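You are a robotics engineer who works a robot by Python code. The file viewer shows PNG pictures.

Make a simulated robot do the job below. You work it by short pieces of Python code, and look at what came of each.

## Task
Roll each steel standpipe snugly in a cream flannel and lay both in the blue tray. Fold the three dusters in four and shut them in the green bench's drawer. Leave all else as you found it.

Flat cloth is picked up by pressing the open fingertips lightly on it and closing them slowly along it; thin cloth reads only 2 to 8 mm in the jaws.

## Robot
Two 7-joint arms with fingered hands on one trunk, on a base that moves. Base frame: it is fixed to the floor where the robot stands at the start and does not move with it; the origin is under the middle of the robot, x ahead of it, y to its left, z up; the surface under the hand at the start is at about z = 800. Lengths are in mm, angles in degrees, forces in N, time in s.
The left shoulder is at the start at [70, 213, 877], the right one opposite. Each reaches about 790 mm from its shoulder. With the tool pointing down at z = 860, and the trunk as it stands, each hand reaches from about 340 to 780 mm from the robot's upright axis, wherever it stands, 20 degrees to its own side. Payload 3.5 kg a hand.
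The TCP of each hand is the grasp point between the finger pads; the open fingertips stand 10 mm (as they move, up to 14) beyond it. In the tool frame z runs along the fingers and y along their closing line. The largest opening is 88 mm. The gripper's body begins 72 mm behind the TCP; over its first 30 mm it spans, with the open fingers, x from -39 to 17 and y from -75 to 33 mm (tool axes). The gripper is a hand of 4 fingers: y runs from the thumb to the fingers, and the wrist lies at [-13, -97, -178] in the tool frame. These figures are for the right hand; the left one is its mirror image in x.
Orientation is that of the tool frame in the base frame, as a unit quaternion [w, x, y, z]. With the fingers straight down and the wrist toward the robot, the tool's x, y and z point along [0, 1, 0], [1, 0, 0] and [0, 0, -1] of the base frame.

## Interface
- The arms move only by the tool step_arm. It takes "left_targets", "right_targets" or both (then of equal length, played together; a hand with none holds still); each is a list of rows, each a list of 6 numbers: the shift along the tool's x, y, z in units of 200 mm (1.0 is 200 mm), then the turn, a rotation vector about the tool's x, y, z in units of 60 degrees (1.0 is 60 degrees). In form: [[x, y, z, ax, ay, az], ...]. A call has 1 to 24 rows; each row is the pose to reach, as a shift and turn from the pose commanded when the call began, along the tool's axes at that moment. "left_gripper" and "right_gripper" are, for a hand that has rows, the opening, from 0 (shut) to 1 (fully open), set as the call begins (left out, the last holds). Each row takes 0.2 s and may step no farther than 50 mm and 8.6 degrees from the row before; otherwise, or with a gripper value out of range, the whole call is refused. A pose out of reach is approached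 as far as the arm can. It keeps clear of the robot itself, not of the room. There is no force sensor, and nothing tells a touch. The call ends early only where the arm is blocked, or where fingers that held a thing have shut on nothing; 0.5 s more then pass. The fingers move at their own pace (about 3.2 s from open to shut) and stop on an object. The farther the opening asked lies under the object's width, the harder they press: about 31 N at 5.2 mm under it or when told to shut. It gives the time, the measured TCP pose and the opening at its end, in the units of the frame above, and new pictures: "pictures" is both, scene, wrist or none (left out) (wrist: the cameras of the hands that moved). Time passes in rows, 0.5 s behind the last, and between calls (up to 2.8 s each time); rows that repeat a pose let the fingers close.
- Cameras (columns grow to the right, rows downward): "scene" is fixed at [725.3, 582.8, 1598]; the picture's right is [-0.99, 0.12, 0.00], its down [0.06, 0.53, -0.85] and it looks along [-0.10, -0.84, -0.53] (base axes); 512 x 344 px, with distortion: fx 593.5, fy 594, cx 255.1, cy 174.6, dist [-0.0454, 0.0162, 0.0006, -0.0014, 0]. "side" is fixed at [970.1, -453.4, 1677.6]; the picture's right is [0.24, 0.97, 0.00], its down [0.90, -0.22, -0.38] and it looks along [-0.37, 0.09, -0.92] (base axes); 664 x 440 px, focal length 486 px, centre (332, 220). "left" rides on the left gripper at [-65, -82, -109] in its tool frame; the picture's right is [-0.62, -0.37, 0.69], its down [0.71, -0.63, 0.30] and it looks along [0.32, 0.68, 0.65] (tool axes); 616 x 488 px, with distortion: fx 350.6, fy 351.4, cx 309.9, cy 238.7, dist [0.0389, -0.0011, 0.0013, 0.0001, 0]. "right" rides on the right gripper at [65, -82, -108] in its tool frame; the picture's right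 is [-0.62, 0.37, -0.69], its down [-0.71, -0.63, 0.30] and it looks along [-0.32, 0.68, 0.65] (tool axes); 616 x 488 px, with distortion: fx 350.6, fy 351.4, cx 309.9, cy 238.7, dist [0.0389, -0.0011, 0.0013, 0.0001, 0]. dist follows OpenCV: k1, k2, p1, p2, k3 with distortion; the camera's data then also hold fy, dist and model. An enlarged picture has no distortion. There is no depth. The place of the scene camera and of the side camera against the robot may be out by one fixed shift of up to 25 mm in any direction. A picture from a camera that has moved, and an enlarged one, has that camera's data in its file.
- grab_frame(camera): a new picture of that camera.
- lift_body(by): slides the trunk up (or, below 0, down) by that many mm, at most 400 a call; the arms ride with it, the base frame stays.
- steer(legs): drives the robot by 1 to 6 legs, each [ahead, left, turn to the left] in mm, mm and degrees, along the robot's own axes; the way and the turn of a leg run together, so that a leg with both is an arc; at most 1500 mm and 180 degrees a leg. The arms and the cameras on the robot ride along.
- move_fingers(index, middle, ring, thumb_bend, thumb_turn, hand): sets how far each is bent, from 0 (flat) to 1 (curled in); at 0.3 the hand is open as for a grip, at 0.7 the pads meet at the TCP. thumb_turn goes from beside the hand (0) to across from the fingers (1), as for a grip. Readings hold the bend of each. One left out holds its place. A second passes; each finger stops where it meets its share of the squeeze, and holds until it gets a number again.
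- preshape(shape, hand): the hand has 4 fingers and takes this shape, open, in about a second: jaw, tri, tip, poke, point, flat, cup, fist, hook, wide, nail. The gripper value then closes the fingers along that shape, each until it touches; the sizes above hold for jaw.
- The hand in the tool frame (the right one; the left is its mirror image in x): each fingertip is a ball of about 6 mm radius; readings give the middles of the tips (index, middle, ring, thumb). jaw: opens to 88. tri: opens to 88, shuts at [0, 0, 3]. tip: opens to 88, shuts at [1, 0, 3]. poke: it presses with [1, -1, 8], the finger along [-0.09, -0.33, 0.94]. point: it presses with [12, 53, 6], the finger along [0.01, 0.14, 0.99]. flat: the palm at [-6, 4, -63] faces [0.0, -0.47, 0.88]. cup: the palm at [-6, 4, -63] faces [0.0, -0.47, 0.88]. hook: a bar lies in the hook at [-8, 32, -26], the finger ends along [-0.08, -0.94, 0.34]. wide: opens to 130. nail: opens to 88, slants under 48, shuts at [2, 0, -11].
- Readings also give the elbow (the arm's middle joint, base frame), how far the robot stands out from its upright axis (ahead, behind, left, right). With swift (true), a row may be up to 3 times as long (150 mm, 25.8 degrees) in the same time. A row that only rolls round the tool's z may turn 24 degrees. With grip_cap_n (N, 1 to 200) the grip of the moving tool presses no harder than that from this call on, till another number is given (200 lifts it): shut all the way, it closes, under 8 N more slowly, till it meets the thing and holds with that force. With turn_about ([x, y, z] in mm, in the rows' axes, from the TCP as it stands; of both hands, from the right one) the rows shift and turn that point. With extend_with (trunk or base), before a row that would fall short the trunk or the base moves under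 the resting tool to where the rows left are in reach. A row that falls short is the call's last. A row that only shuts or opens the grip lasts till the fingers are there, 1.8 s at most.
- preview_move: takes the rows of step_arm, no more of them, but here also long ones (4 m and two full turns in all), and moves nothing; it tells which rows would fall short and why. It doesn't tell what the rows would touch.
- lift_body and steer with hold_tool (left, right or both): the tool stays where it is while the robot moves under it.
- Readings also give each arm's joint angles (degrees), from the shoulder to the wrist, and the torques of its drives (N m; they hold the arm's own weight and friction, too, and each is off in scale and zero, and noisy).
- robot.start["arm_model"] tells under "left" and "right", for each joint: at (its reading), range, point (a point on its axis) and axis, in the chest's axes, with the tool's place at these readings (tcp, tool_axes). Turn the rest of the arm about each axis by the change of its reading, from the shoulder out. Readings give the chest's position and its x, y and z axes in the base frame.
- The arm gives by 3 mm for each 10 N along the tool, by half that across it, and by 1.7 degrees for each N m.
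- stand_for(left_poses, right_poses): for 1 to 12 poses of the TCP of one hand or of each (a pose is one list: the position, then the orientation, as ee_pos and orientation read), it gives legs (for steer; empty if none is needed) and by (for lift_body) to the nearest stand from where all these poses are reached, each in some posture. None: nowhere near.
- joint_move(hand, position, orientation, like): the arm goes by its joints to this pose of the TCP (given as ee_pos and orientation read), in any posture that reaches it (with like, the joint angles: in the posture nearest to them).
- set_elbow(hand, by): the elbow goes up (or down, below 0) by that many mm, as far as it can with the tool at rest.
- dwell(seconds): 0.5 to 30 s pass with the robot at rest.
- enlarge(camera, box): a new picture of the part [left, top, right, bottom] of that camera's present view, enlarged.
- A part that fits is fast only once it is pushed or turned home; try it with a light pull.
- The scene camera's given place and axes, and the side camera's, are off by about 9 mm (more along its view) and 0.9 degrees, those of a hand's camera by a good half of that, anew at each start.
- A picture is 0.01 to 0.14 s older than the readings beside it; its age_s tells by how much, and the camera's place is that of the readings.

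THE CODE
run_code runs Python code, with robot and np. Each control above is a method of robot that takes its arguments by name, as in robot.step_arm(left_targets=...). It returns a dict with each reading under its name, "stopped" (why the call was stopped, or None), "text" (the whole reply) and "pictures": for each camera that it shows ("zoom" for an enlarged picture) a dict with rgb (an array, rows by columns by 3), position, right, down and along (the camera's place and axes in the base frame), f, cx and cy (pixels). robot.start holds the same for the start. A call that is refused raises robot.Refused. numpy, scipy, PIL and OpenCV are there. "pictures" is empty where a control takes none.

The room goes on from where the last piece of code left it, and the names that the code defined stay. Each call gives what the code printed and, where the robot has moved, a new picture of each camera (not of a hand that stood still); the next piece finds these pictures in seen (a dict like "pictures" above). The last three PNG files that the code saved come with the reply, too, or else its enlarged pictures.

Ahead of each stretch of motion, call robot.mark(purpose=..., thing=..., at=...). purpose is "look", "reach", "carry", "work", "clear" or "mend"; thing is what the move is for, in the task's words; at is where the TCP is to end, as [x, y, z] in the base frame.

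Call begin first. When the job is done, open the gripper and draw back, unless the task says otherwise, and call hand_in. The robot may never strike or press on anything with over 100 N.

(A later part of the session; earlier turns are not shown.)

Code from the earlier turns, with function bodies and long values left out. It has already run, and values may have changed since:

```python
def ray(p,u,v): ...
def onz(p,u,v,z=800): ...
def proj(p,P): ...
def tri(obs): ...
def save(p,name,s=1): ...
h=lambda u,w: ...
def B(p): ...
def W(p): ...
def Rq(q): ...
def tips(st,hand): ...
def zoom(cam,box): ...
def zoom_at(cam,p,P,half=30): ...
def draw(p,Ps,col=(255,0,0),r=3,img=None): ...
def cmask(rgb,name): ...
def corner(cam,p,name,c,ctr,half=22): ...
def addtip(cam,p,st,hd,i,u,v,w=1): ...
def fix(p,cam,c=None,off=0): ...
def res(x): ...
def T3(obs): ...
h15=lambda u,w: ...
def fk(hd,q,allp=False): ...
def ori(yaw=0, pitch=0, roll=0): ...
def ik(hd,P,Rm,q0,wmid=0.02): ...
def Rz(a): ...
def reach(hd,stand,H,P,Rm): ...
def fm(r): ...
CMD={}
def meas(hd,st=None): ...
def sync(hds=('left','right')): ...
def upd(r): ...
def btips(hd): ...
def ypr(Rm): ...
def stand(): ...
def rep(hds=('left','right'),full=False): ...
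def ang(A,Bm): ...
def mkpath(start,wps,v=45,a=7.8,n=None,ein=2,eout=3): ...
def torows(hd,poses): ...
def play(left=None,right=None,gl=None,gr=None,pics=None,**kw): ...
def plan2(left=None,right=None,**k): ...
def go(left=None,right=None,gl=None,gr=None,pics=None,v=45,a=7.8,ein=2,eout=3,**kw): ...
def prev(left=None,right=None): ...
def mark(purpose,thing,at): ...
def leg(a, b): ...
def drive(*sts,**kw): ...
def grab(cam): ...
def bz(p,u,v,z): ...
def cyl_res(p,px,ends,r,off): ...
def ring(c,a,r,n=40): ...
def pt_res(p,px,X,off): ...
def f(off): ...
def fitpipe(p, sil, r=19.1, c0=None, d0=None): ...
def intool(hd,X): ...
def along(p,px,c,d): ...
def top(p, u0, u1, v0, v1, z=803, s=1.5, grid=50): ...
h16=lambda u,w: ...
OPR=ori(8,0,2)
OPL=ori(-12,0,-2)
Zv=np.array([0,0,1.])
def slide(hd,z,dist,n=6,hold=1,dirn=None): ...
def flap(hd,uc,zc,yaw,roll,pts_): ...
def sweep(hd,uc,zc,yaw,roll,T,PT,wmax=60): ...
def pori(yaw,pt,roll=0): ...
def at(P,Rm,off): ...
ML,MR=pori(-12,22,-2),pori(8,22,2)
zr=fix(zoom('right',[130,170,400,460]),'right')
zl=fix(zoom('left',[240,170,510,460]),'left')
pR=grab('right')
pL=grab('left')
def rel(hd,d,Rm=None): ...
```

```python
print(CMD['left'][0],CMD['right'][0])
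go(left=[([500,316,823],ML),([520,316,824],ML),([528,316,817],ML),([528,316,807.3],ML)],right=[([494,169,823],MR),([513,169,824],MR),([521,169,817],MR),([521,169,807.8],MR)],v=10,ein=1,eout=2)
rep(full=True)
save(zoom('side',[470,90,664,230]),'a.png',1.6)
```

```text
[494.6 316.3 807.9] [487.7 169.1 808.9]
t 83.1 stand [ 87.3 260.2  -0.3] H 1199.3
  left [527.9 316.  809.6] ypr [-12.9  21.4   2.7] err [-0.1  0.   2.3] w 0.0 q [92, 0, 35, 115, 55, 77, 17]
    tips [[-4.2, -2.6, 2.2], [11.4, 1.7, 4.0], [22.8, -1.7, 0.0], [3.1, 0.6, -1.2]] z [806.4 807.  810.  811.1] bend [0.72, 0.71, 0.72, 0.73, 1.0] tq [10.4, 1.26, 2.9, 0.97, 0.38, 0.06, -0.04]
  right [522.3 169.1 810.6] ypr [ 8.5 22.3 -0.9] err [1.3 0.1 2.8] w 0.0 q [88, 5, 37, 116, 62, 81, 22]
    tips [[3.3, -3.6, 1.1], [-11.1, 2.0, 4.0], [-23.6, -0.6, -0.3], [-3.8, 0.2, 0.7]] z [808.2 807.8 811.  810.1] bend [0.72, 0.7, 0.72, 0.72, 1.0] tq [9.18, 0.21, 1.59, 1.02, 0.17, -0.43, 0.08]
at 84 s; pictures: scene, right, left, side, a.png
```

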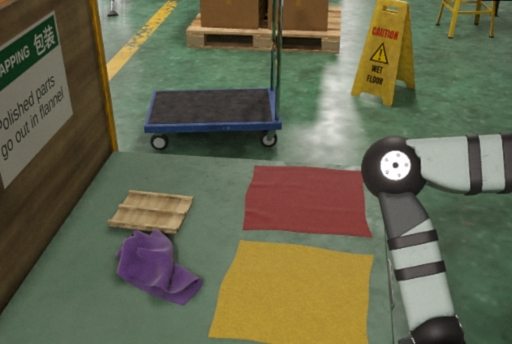

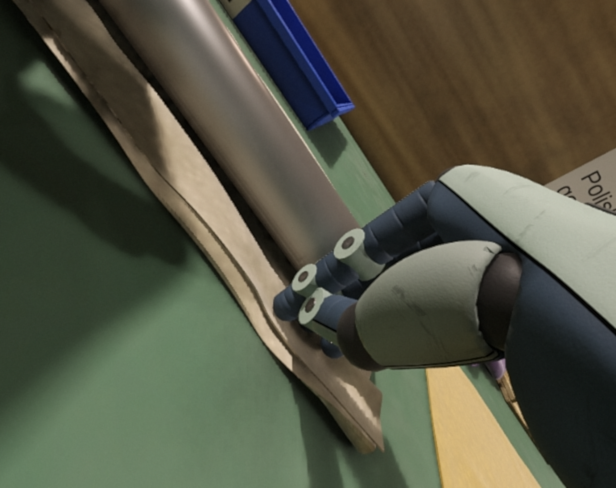

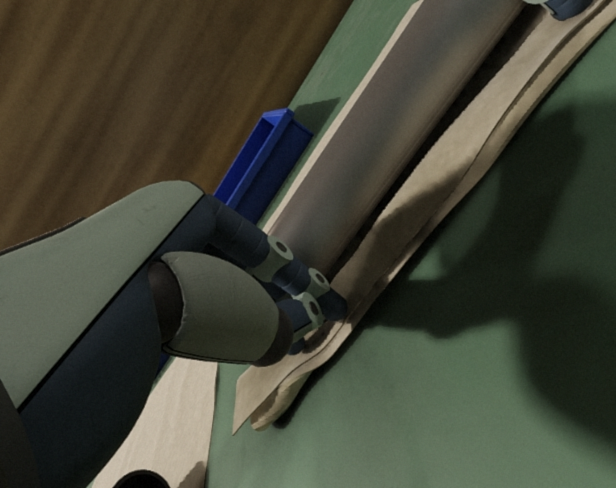

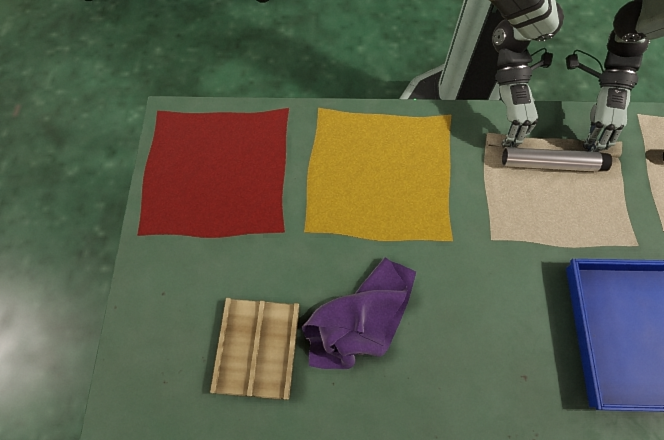

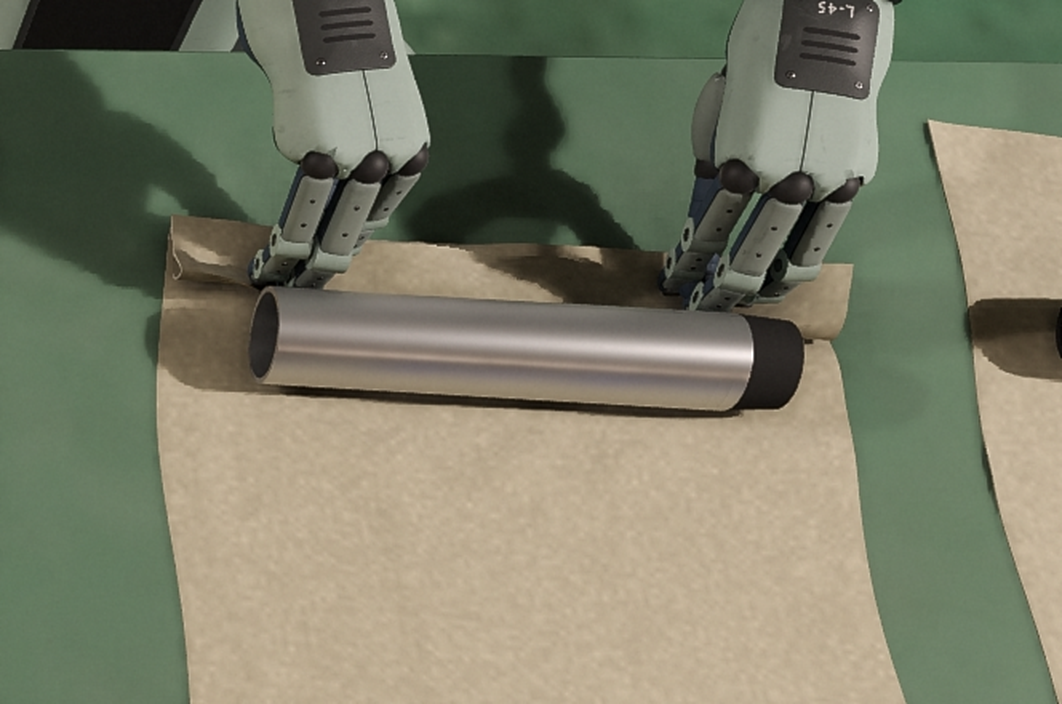

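```python
go(left=[rel('left',[-35,0,-1])],right=[rel('right',[-35,0,-1])],v=6,ein=1,eout=1)
rep(full=True)
save(zoom('side',[470,90,664,230]),'a.png',1.6)
```

```text
t 87.3 stand [ 87.3 260.2  -0.3] H 1199.2
  left [494.7 316.  809.5] ypr [-13.2  21.5   2.9] err [1.7 0.  3.2] w 0.0 q [78, 14, 52, 119, 66, 88, 6]
    tips [[-4.0, -4.5, 0.0], [10.1, 4.4, 5.7], [22.8, -1.7, 0.0], [3.6, 2.9, 0.2]] z [807.7 806.3 809.9 810.5] bend [0.73, 0.67, 0.72, 0.7, 1.0] tq [9.12, -0.7, 3.26, 2.55, -0.08, -0.44, 0.09]
  right [488.2 168.8 810.6] ypr [ 8.4 22.3 -0.9] err [ 2.2 -0.2  3.8] w 0.0 q [76, 19, 53, 121, 66, 92, 6]
    tips [[5.4, -3.7, 0.9], [-9.3, 3.7, 4.5], [-22.7, -1.4, 0.8], [-2.3, 1.9, 0.5]] z [808.3 808.  809.7 810.9] bend [0.73, 0.7, 0.72, 0.74, 1.0] tq [6.55, 0.47, 2.2, 2.75, -0.08, -0.72, 0.02]
at 88 s; pictures: scene, right, left, side, a.png
```

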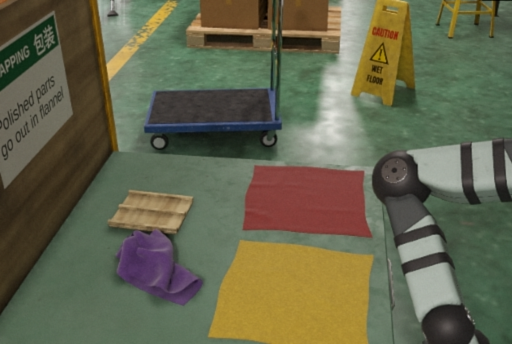

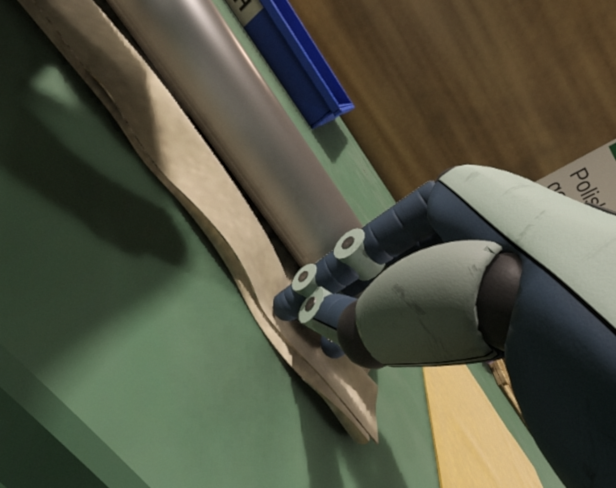

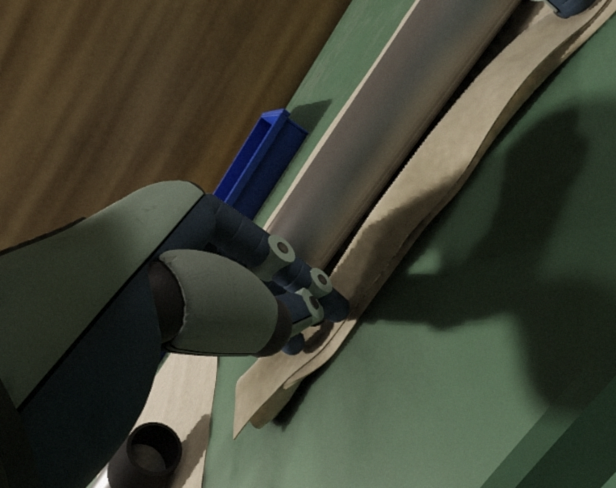

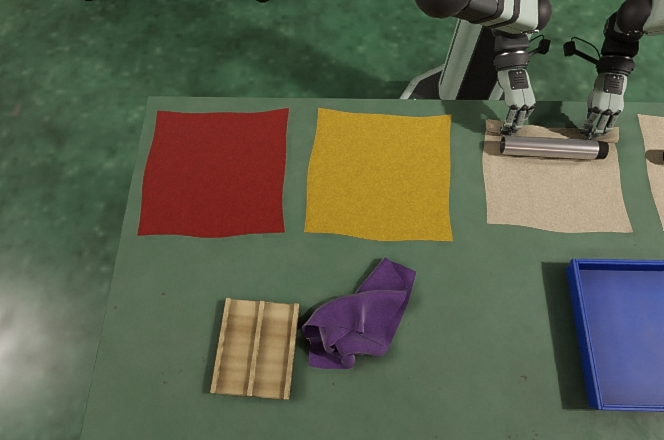

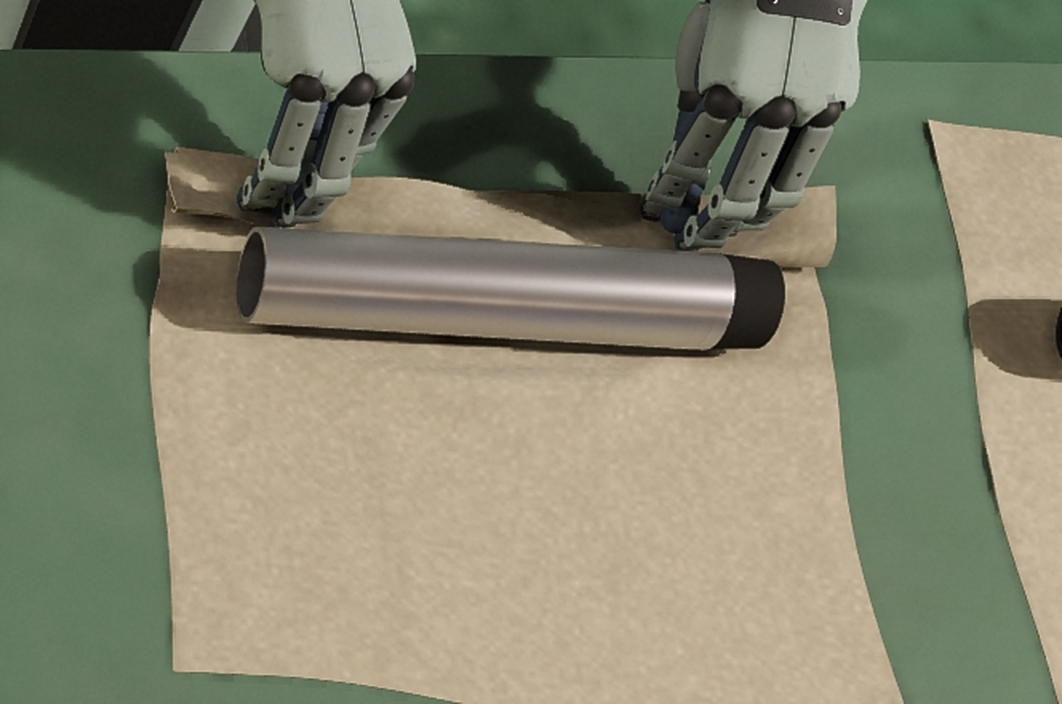

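```python
OPIN=ori(78,-1,0);ODR=ori(-88,-1,0)
wl=[([494,318,835],ML),([488,300,865],ori(-50,8,0)),([484,250,845],ODR),([484,247,822],ODR)]
wr=[([488,169,840],MR),([540,170,880],ori(35,8,0)),([595,235,860],OPIN),([597,240,815],OPIN)]
prev(left=wl,right=wr)
mark('mend','cream flannel',wr[-1][0])
go(left=[wl[0]],right=[wr[0]],v=20,ein=1,eout=0)
go(left=wl[1:],right=wr[1:],gl=88,gr=88,v=30,a=7,ein=0)
rep(full=True);print(btips('left'),btips('right'))
pL=grab('left');zz=fix(zoom('side',[470,95,664,265]),'side')
save(np.vstack([top(pL,430,560,100,400,806,s=3,grid=10),top(zz,430,560,100,400,808,s=3,grid=10)]),'b.png')
```

```text
every row is in reach
left fingertips at the last pose, as now bent (base frame): [[528.0, 121.0, 823.0], [540.0, 108.0, 817.0], [554.0, 111.0, 823.0], [533.0, 112.0, 823.0]]
right fingertips at the last pose, as now bent (base frame): [[632.0, 77.0, 815.0], [648.0, 78.0, 811.0], [658.0, 67.0, 816.0], [642.0, 79.0, 816.0]]
t 97.6 stand [ 87.3 260.2  -0.3] H 1199.1
  left [483.1 247.1 823.2] ypr [-88.2  -0.7  -0.3] err [-0.9  0.1  1.2] w 80.2 q [111, -6, 13, 104, -25, 1, -77]
    tips [[-5.8, 49.4, 1.6], [10.1, 49.6, 3.0], [23.4, 50.1, -0.1], [0.0, -49.9, 0.9]] z [821.1 819.6 822.6 822.9] bend [0.31, 0.3, 0.3, 0.36, 0.97] tq [13.34, 2.29, 1.95, -1.26, -1.06, 0.18, 0.03]
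  right [597.5 239.8 816.2] ypr [78.1 -0.9 -0.1] err [ 0.5 -0.2  1.2] w 81.9 q [104, -4, 8, 79, -28, -11, -64]
    tips [[5.2, 49.6, 1.5], [-9.2, 49.4, 3.4], [-23.8, 50.2, -0.2], [0.6, -50.1, 1.0]] z [813.9 812.  815.6 816. ] bend [0.3, 0.3, 0.31, 0.36, 0.97] tq [14.2, 0.96, 1.48, -2.99, -0.81, 0.32, 0.02]
[[478.9 197.6 821.1]
 [494.8 197.9 819.6]
 [508.1 197.8 822.6]
 [481.5 297.  822.9]] [[602.6 289.4 813.9]
 [616.7 286.2 812. ]
 [631.1 284.  815.6]
 [586.5 190.9 816. ]]
at 98 s; pictures: scene, right, left, side, b.png
```

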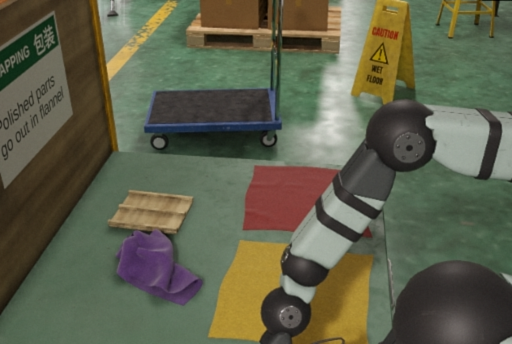

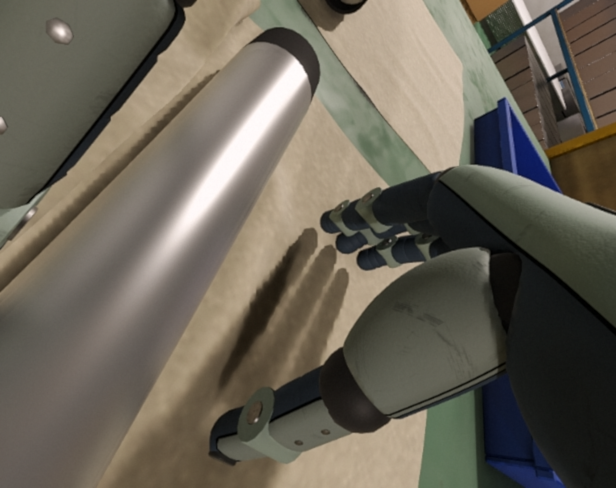

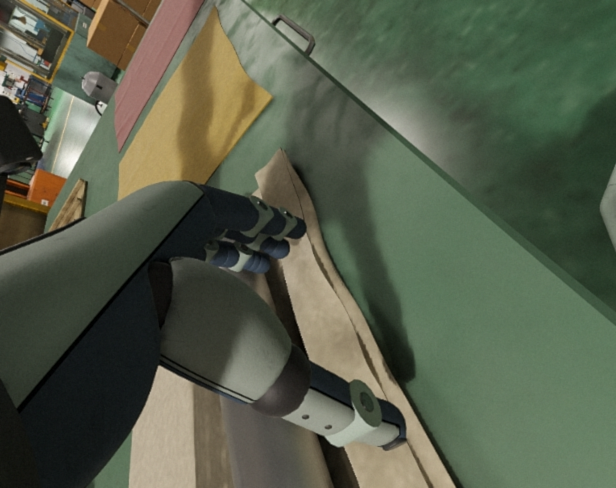

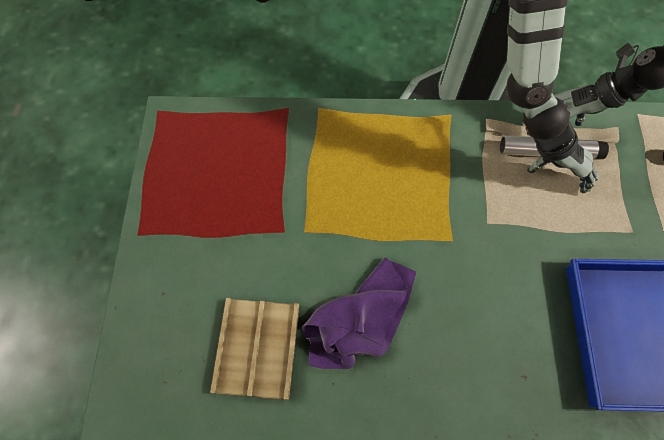

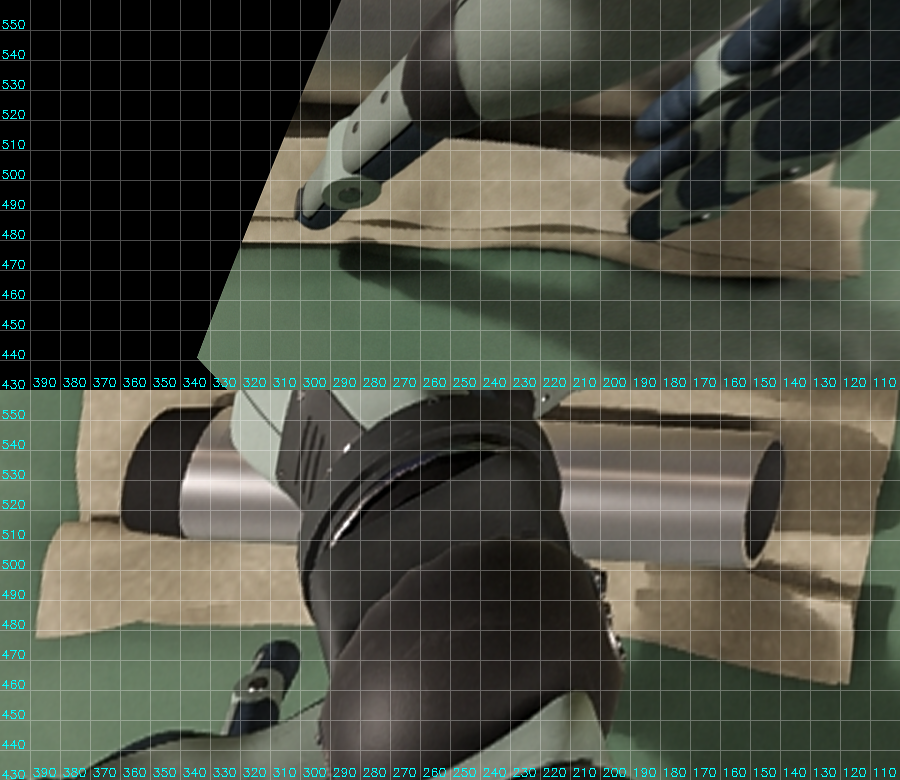

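```python
OPIN=ori(78,1.3,0);ODR=ori(-98,1.3,0)
go(left=[([488.5,247,816],ODR),([488.5,247,806.6],ODR)],right=[([597,240,811],OPIN),([597,240,805.3],OPIN)],v=5,a=5,ein=0,eout=1)
rep(full=True);print(btips('left'))
```

```text
t 102.6 stand [ 87.3 260.2  -0.3] H 1199.3
  left [488.4 246.9 808.7] ypr [-98.    1.3  -0.1] err [-0.1 -0.1  2.1] w 80.0 q [106, -6, 11, 96, -30, -8, -85]
    tips [[-5.8, 49.4, 1.6], [10.1, 49.6, 3.0], [23.4, 50.1, -0.1], [0.0, -49.9, 0.9]] z [808.2 806.8 809.9 806.7] bend [0.31, 0.3, 0.3, 0.36, 0.97] tq [13.32, 0.68, 1.81, -1.94, -0.93, 0.01, 0.06]
  right [597.7 240.  810.1] ypr [78.1  1.6 -0.3] err [ 0.7 -0.   4.8] w 80.0 q [101, -3, 8, 78, -30, -10, -66]
    tips [[5.2, 49.6, 1.5], [-9.2, 49.4, 3.4], [-23.8, 50.2, -0.2], [0.5, -48.4, 1.4]] z [810.  808.1 811.8 807.3] bend [0.3, 0.3, 0.31, 0.38, 0.97] tq [11.94, 0.56, 0.99, -1.99, -0.04, 0.06, 0.05]
[[475.8 198.7 808.2]
 [491.5 196.3 806.8]
 [504.6 194.  809.9]
 [495.4 296.2 806.7]]
at 103 s; pictures: scene, right, left, side
```

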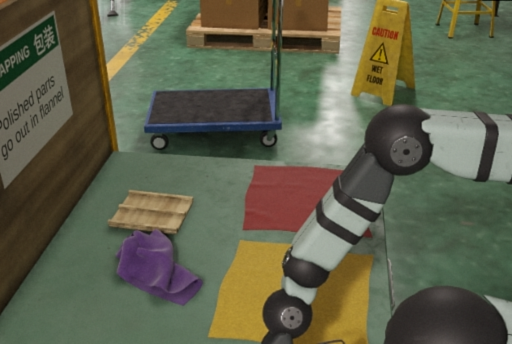

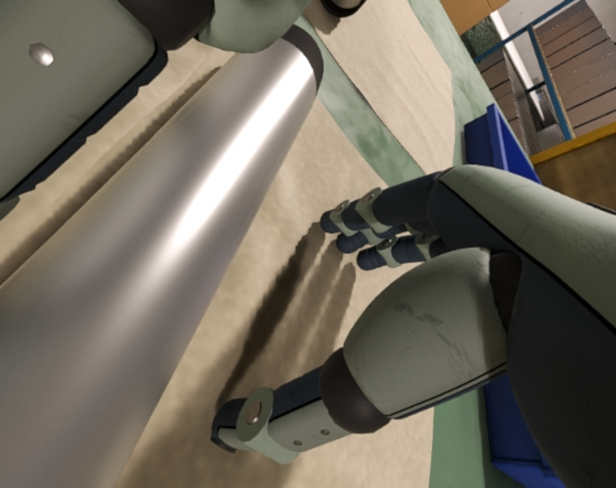

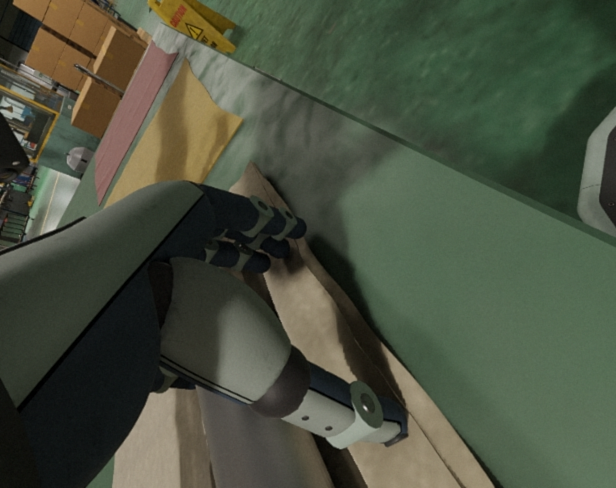

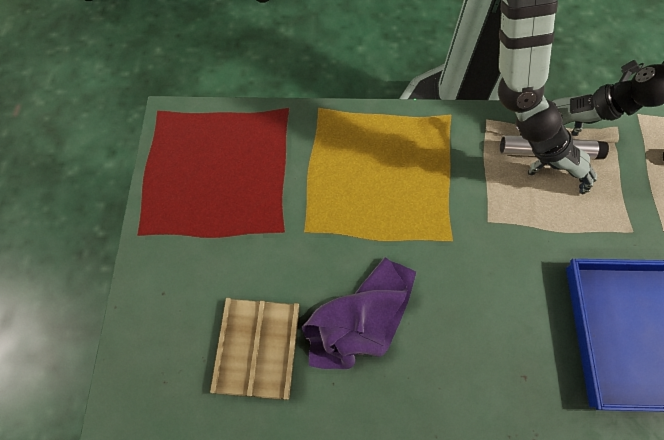

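```python
mark('mend','cream flannel',[430,247,804])
go(left=[([488.5,247,805.2],ODR),([484,247,805],ODR),([460,247,804.2],ODR)],v=5,ein=0,eout=1)
rep(('left',),full=True)
save(zoom('side',[470,90,664,230]),'a.png',1.6)
```

```text
t 105.3 stand [ 87.3 260.2  -0.3] H 1199.3
  left [460.6 246.3 808.2] ypr [-98.    1.5  -0. ] err [ 0.6 -0.7  4. ] w 78.1 q [107, -6, 11, 102, -30, -3, -87]
    tips [[-5.8, 49.4, 1.6], [9.7, 49.5, 3.3], [23.4, 50.1, -0.1], [-1.8, -46.6, 1.2]] z [807.9 806.2 809.6 805.8] bend [0.31, 0.3, 0.3, 0.38, 0.97] tq [11.58, 0.26, 0.69, -0.16, -0.11, -0.18, 0.12]
at 106 s; pictures: scene, left, side, a.png
```

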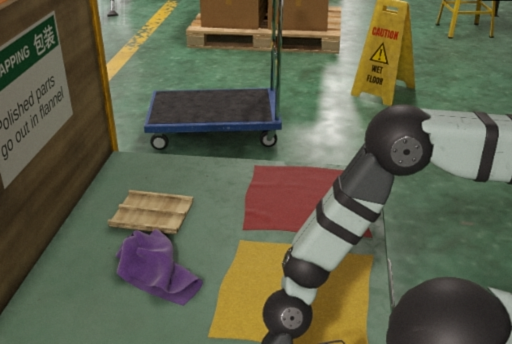

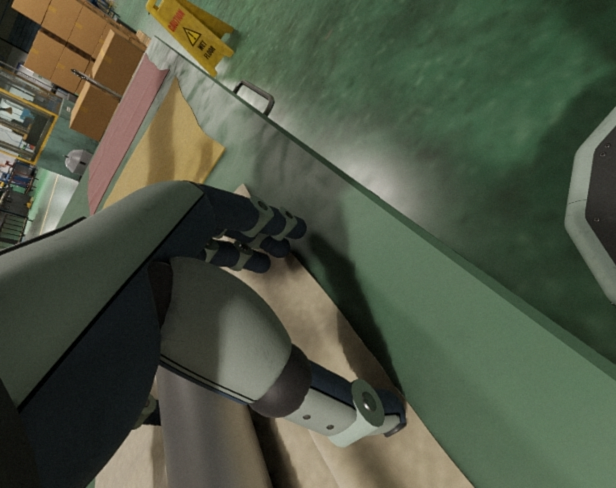

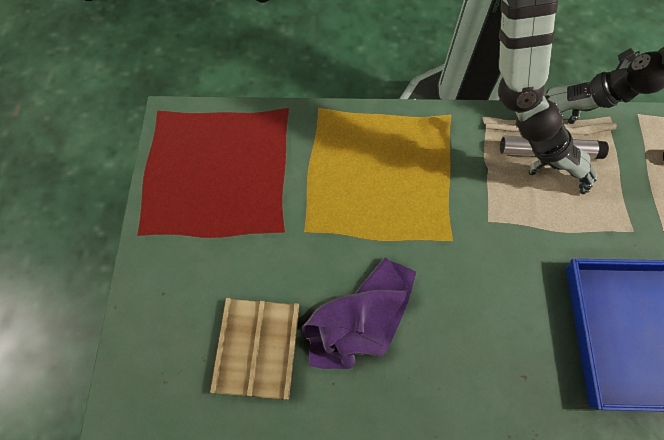

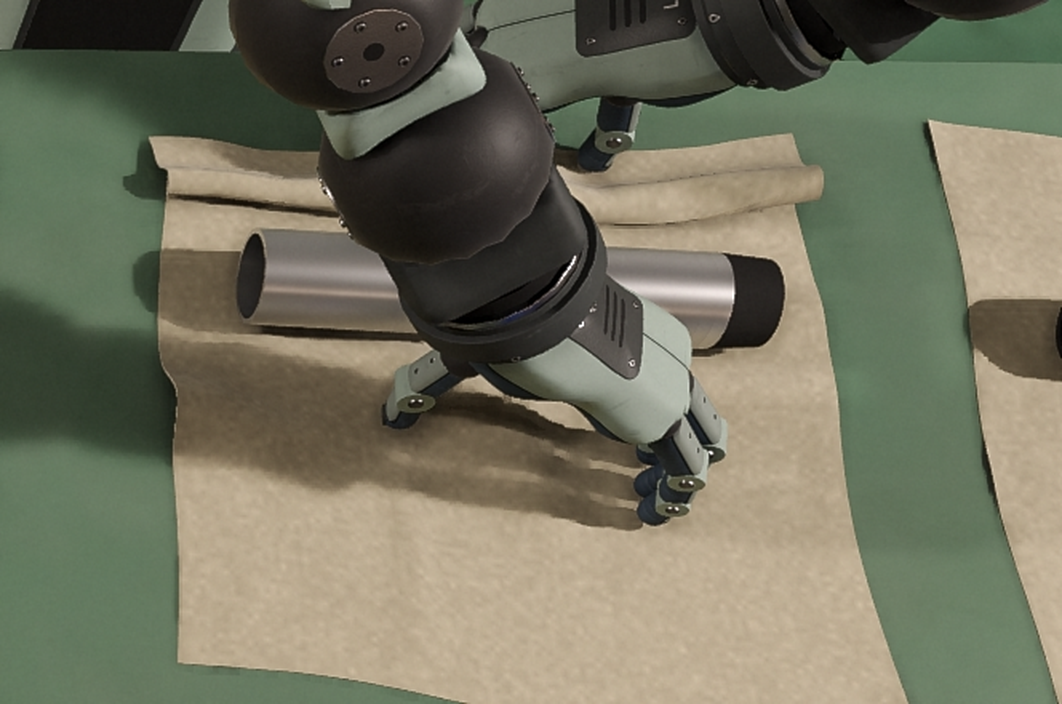

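```python
go(left=[([430,247,804],ori(-96,0.6,0))],v=6,ein=1,eout=1)
rep(('left',),full=True)
zz=fix(zoom('side',[470,90,664,265]),'side');pL=grab('left')
save(np.hstack([top(zz,390,760,70,430,804,s=1.8),top(pL,390,760,70,430,799,s=1.8)]),'a.png')
```

```text
t 109.5 stand [ 87.3 260.2  -0.3] H 1198.5
  left [430.3 246.3 807.7] ypr [-96.1   1.1  -0. ] err [ 0.3 -0.7  3.7] w 76.2 q [108, -6, 12, 110, -28, 4, -88]
    tips [[-5.8, 49.4, 1.6], [9.5, 49.6, 3.4], [23.4, 50.1, -0.1], [-1.2, -46.4, 1.8]] z [807.  805.2 808.7 805. ] bend [0.31, 0.3, 0.3, 0.38, 0.97] tq [10.88, 0.31, 1.11, 0.13, -0.32, -0.19, 0.02]
at 110 s; pictures: scene, left, side, a.png
```

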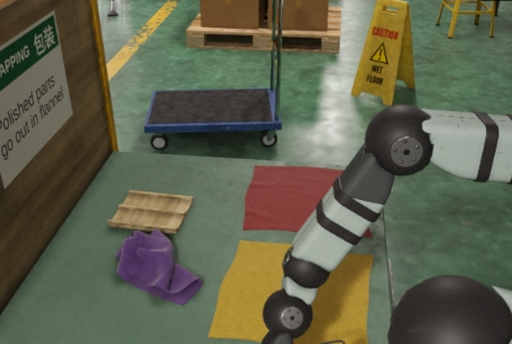

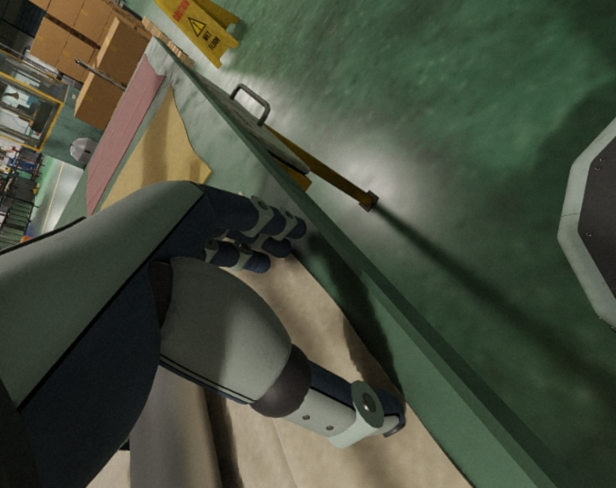

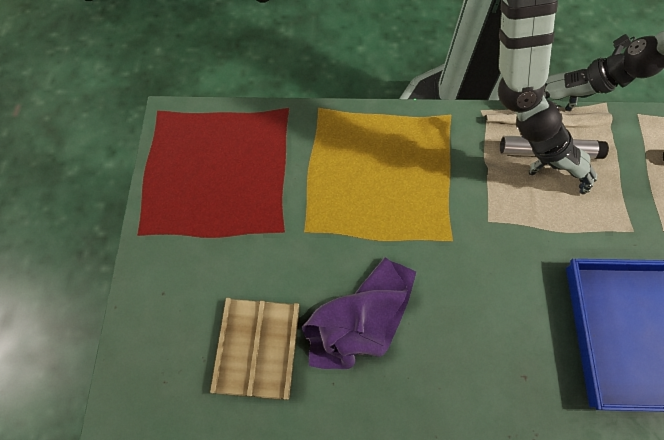

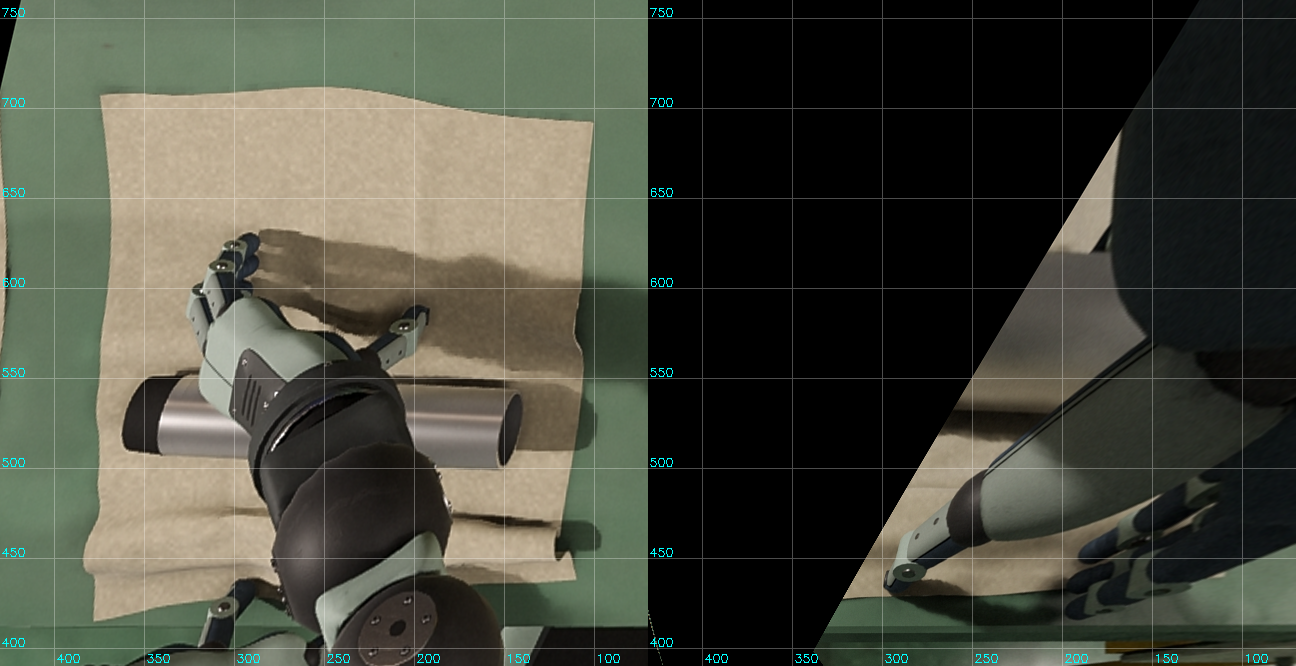

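```python
mark('mend','cream flannel',[625,240,806])
go(right=[([626,240,806],ori(81,0.8,0))],v=5,ein=1,eout=1)
rep(full=True)
zz=fix(zoom('side',[470,90,664,265]),'side');pL=grab('left')
save(np.hstack([top(zz,390,760,70,430,804,s=1.8),top(pL,390,760,70,430,799,s=1.8)]),'a.png')
```

```text
t 112.9 stand [ 87.3 260.2  -0.3] H 1198.5
  left [430.2 246.3 807.6] ypr [-96.2   1.1  -0. ] err [ 0.2 -0.7  3.6] w 76.2 q [108, -6, 12, 110, -28, 4, -88]
    tips [[-5.8, 49.4, 1.6], [9.5, 49.6, 3.4], [23.4, 50.1, -0.1], [0.1, -46.4, 1.0]] z [806.9 805.1 808.6 805.7] bend [0.31, 0.3, 0.3, 0.38, 0.98] tq [10.41, 0.23, 1.21, -0.12, -0.42, -0.4, 0.15]
  right [624.8 240.7 810.2] ypr [81.5  1.6 -0.1] err [-1.2  0.7  4.2] w 78.1 q [97, -2, 9, 66, -31, -20, -65]
    tips [[5.2, 49.6, 1.5], [-8.0, 49.4, 2.9], [-23.8, 50.2, -0.2], [-0.1, -46.4, 0.6]] z [810.  808.7 811.8 808.3] bend [0.3, 0.3, 0.31, 0.38, 0.98] tq [13.51, 1.93, 0.19, -4.49, 0.52, 0.84, -0.04]
at 114 s; pictures: scene, right, side, a.png
```

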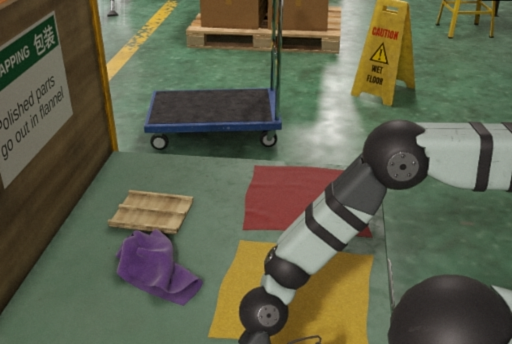

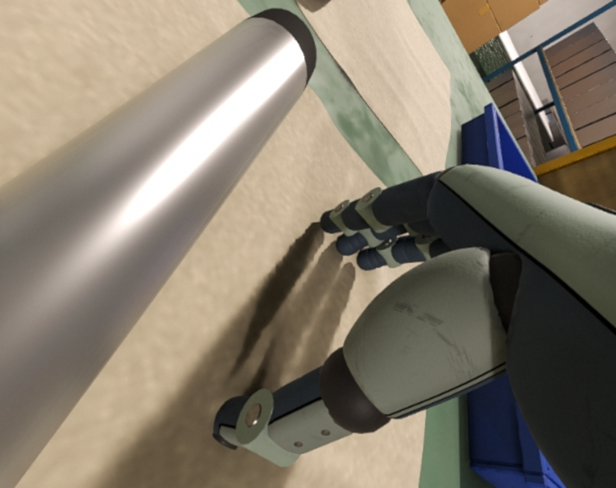

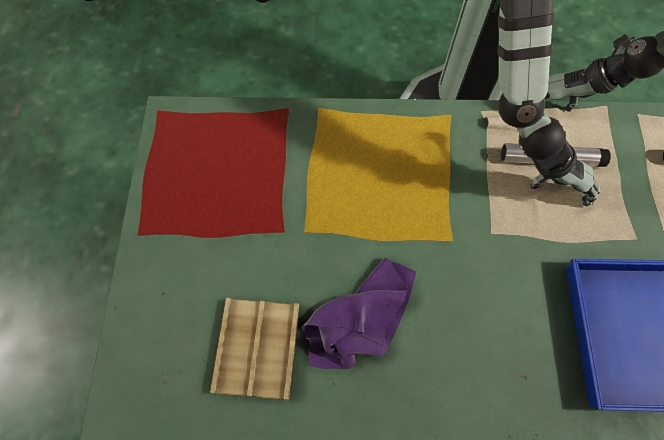

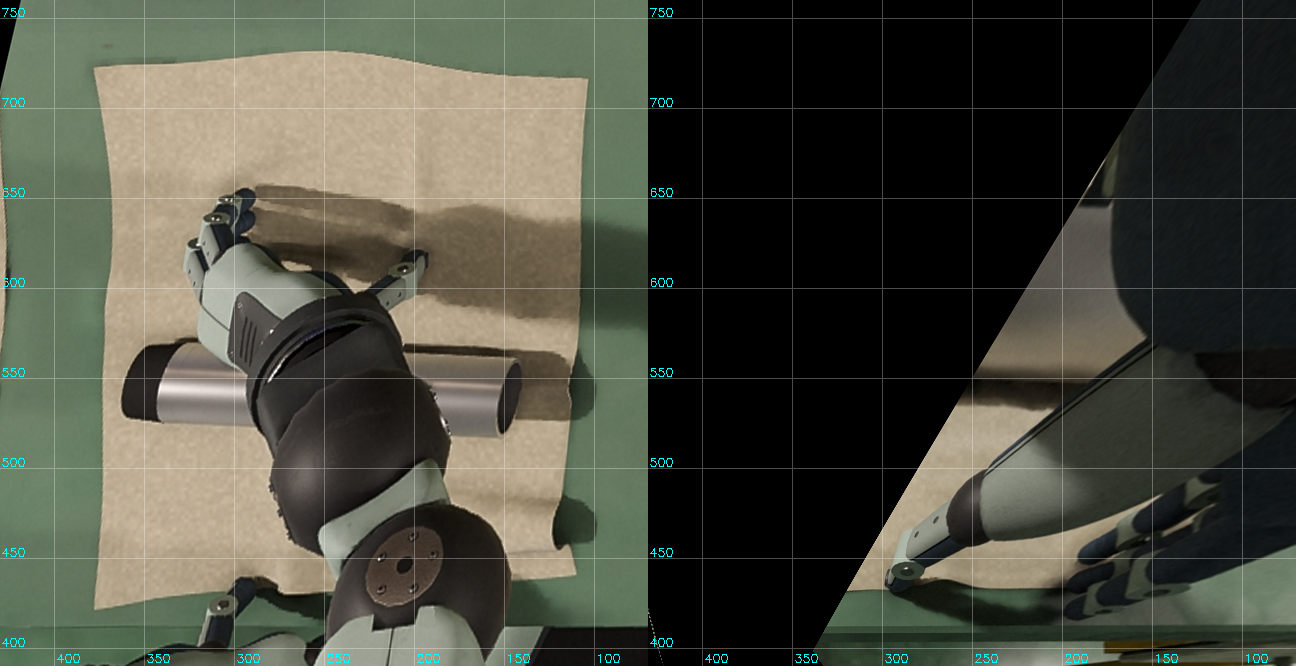

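```python
pl=np.array([454,316,0.]);pr=np.array([459,172,0.])
mark('reach','cream flannel',pr+Zv*815)
wl=[([435,262,835],ori(-90,0,0)),([448,318,845],ori(-45,0,0)),(pl+Zv*835,OPL),(pl+Zv*815,OPL)]
wr=[([622,236,850],ori(78,0,0)),([560,170,880],ori(50,0,0)),(pr+[10,-8,850],ori(14,0,2)),(pr+Zv*815,OPR)]
prev(left=wl,right=wr)
go(left=[([431,247,815],ori(-96,0,0))],right=[([625,240,817],ori(81,0,0))],v=12,ein=0,eout=0)
go(left=wl,right=wr,gl=24,gr=24,v=32,ein=0)
rep(full=True);print(btips('left'),btips('right'))
pR=grab('right');pL=grab('left')
save(np.hstack([top(p,400,620,90,400,800,s=2,grid=20) for p in(pL,pR)]),'b.png')
zz=fix(zoom('side',[470,90,664,265]),'side');save(top(zz,400,620,90,400,823,s=2.5,grid=20),'a.png')
```

```text
every row is in reach
left fingertips at the last pose, as now bent (base frame): [[561.0, 163.0, 814.0], [568.0, 175.0, 813.0], [575.0, 188.0, 815.0], [477.0, 209.0, 816.0]]
right fingertips at the last pose, as now bent (base frame): [[538.0, 47.0, 814.0], [536.0, 33.0, 812.0], [535.0, 20.0, 815.0], [441.0, 55.0, 815.0]]
t 118.5 stand [ 87.3 260.2  -0.3] H 1200.4
  left [454.1 316.  816. ] ypr [-12.1  -0.1  -2.2] err [ 0.1 -0.   1. ] w 23.6 q [107, -8, 29, 127, 37, 53, 20]
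    tips [[-4.8, 18.1, 3.0], [9.6, 17.9, 3.2], [22.7, 18.1, -0.3], [0.0, -19.6, 2.9]] z [813.1 812.4 815.4 813.2] bend [0.59, 0.59, 0.59, 0.59, 1.0] tq [11.48, 1.18, 2.34, 0.43, 0.22, 0.5, 0.06]
  right [459.2 171.7 816.3] ypr [ 8.  -0.2  2.3] err [ 0.2 -0.3  1.3] w 22.4 q [109, -10, 24, 128, 33, 53, 24]
    tips [[5.5, 18.2, 3.0], [-8.5, 17.3, 3.0], [-23.5, 17.4, 0.1], [-0.1, -18.9, 3.5]] z [813.5 812.9 815.2 812.9] bend [0.59, 0.59, 0.6, 0.6, 1.0] tq [10.5, 1.12, 1.41, 0.6, 0.17, 0.43, -0.01]
[[470.8 307.4 813.1]
 [473.6 321.5 812.4]
 [476.6 334.4 815.4]
 [435.  320.  813.2]] [[476.4 179.8 813.5]
 [477.5 165.8 812.9]
 [479.7 150.9 815.2]
 [440.4 169.1 812.9]]
at 119 s; pictures: scene, right, left, side, b.png, a.png
```

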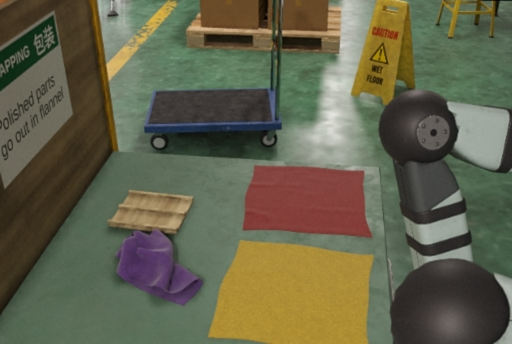

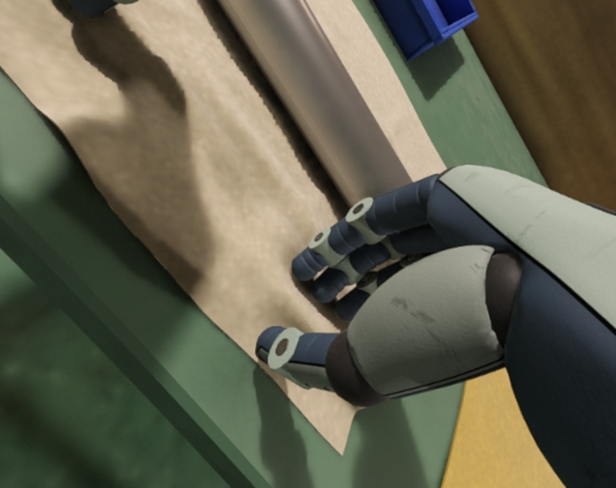

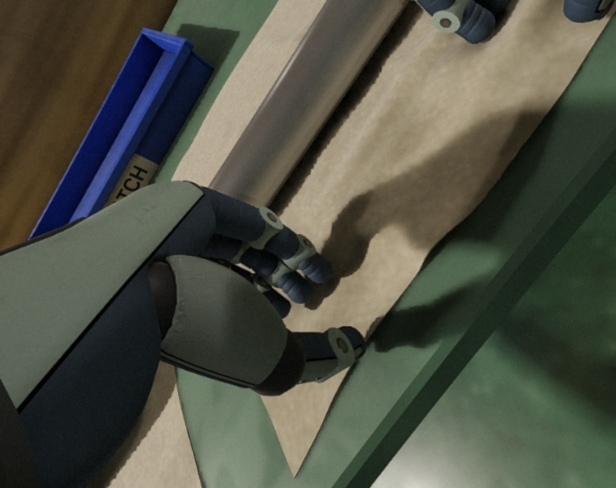

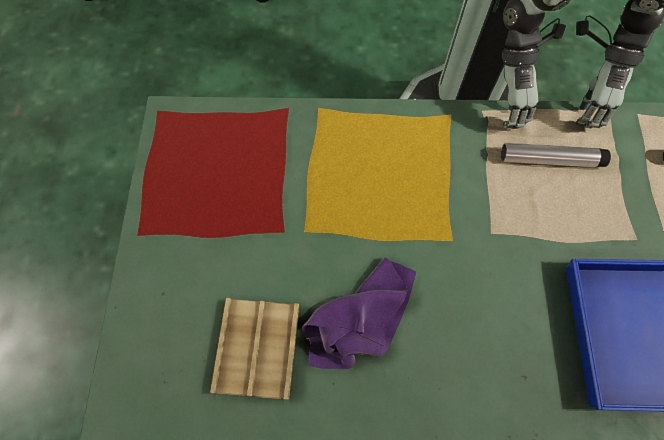

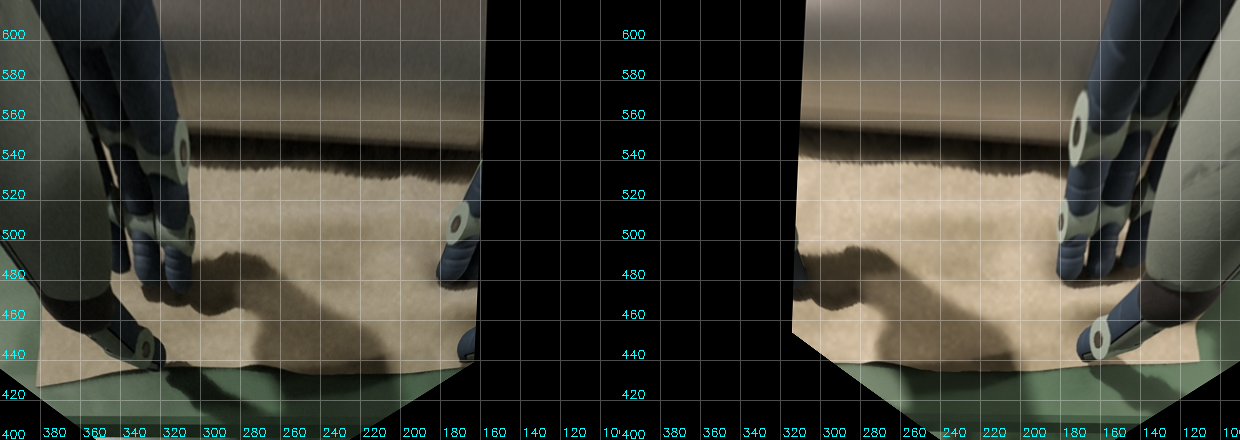

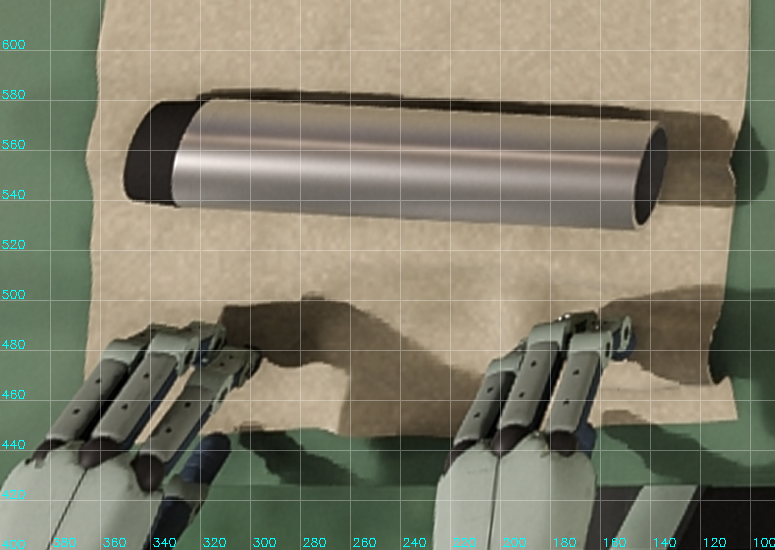

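```python
pl=np.array([459,315,807.2]);pr=np.array([462,172,807.6])
go(left=[(pl+[0,0,4],OPL),(pl,OPL)],right=[(pr+[0,0,4],OPR),(pr,OPR)],v=4.5,ein=0,eout=1)
rep(full=True)
el,er=[meas(h_)[0][2]-CMD[h_][0][2] for h_ in('left','right')]
if min(el,er)>1.5:
    mark('work','cream flannel',pr+[11,2,1])
    play(left=slide('left',pl[2]+max(0,el-2.5),11,4,2),right=slide('right',pr[2]+max(0,er-2.5),11,4,2),gl=0,gr=0,grip_cap_n=22)
    rep(full=True)
save(zoom('side',[470,60,664,200]),'a.png',1.6)
```

```text
t 119.5 stand [ 87.3 260.2  -0.3] H 1200.5
  left [459.6 315.  809.9] ypr [-12.1  -0.1  -2.2] err [ 0.6 -0.   2.7] w 23.6 q [106, -8, 28, 125, 34, 52, 18]
    tips [[-4.8, 18.1, 3.0], [9.8, 17.4, 2.5], [22.7, 18.1, -0.3], [0.0, -19.6, 2.9]] z [807.  807.  809.3 807.1] bend [0.59, 0.6, 0.59, 0.59, 1.0] tq [10.38, 0.83, 2.23, 0.5, 0.06, -0.15, 0.06]
  right [462.  171.6 810.4] ypr [ 8.  -0.   2.2] err [-0.  -0.4  2.8] w 23.0 q [108, -10, 23, 127, 32, 53, 22]
    tips [[5.5, 18.2, 3.0], [-10.2, 17.0, 2.7], [-23.5, 17.4, 0.1], [0.2, -18.2, 2.7]] z [807.6 807.3 809.4 807.7] bend [0.59, 0.6, 0.6, 0.6, 1.0] tq [8.86, 1.4, 1.16, 0.63, 0.02, 0.02, -0.03]
t 121.2 stand [ 87.3 260.2  -0.3] H 1200.4
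  left [470.5 313.1 810.9] ypr [-12.1  -0.1  -2.1] err [0.8 0.4 3.5] w 0.0 q [107, -7, 28, 124, 32, 50, 14]
    tips [[-6.3, 0.6, 3.4], [9.9, 0.9, 4.4], [23.3, -0.7, 1.6], [0.4, -6.9, 4.6]] z [807.7 806.1 808.4 806.3] bend [0.71, 0.71, 0.72, 0.7, 1.0] tq [9.5, 1.11, 1.5, 0.53, 0.2, -0.08, 0.03]
  right [474.1 173.5 811.3] ypr [8.  0.  2.3] err [ 1.2 -0.1  3.4] w 0.0 q [109, -9, 23, 125, 28, 51, 18]
    tips [[5.9, 2.3, 2.6], [-9.2, -0.5, 4.4], [-23.4, -2.3, 0.5], [1.0, -9.5, 3.8]] z [808.9 806.5 809.9 807.5] bend [0.71, 0.71, 0.72, 0.7, 1.0] tq [8.02, 0.64, 1.13, 1.23, 0.18, -0.44, 0.04]
at 122 s; pictures: scene, right, left, side, a.png
```

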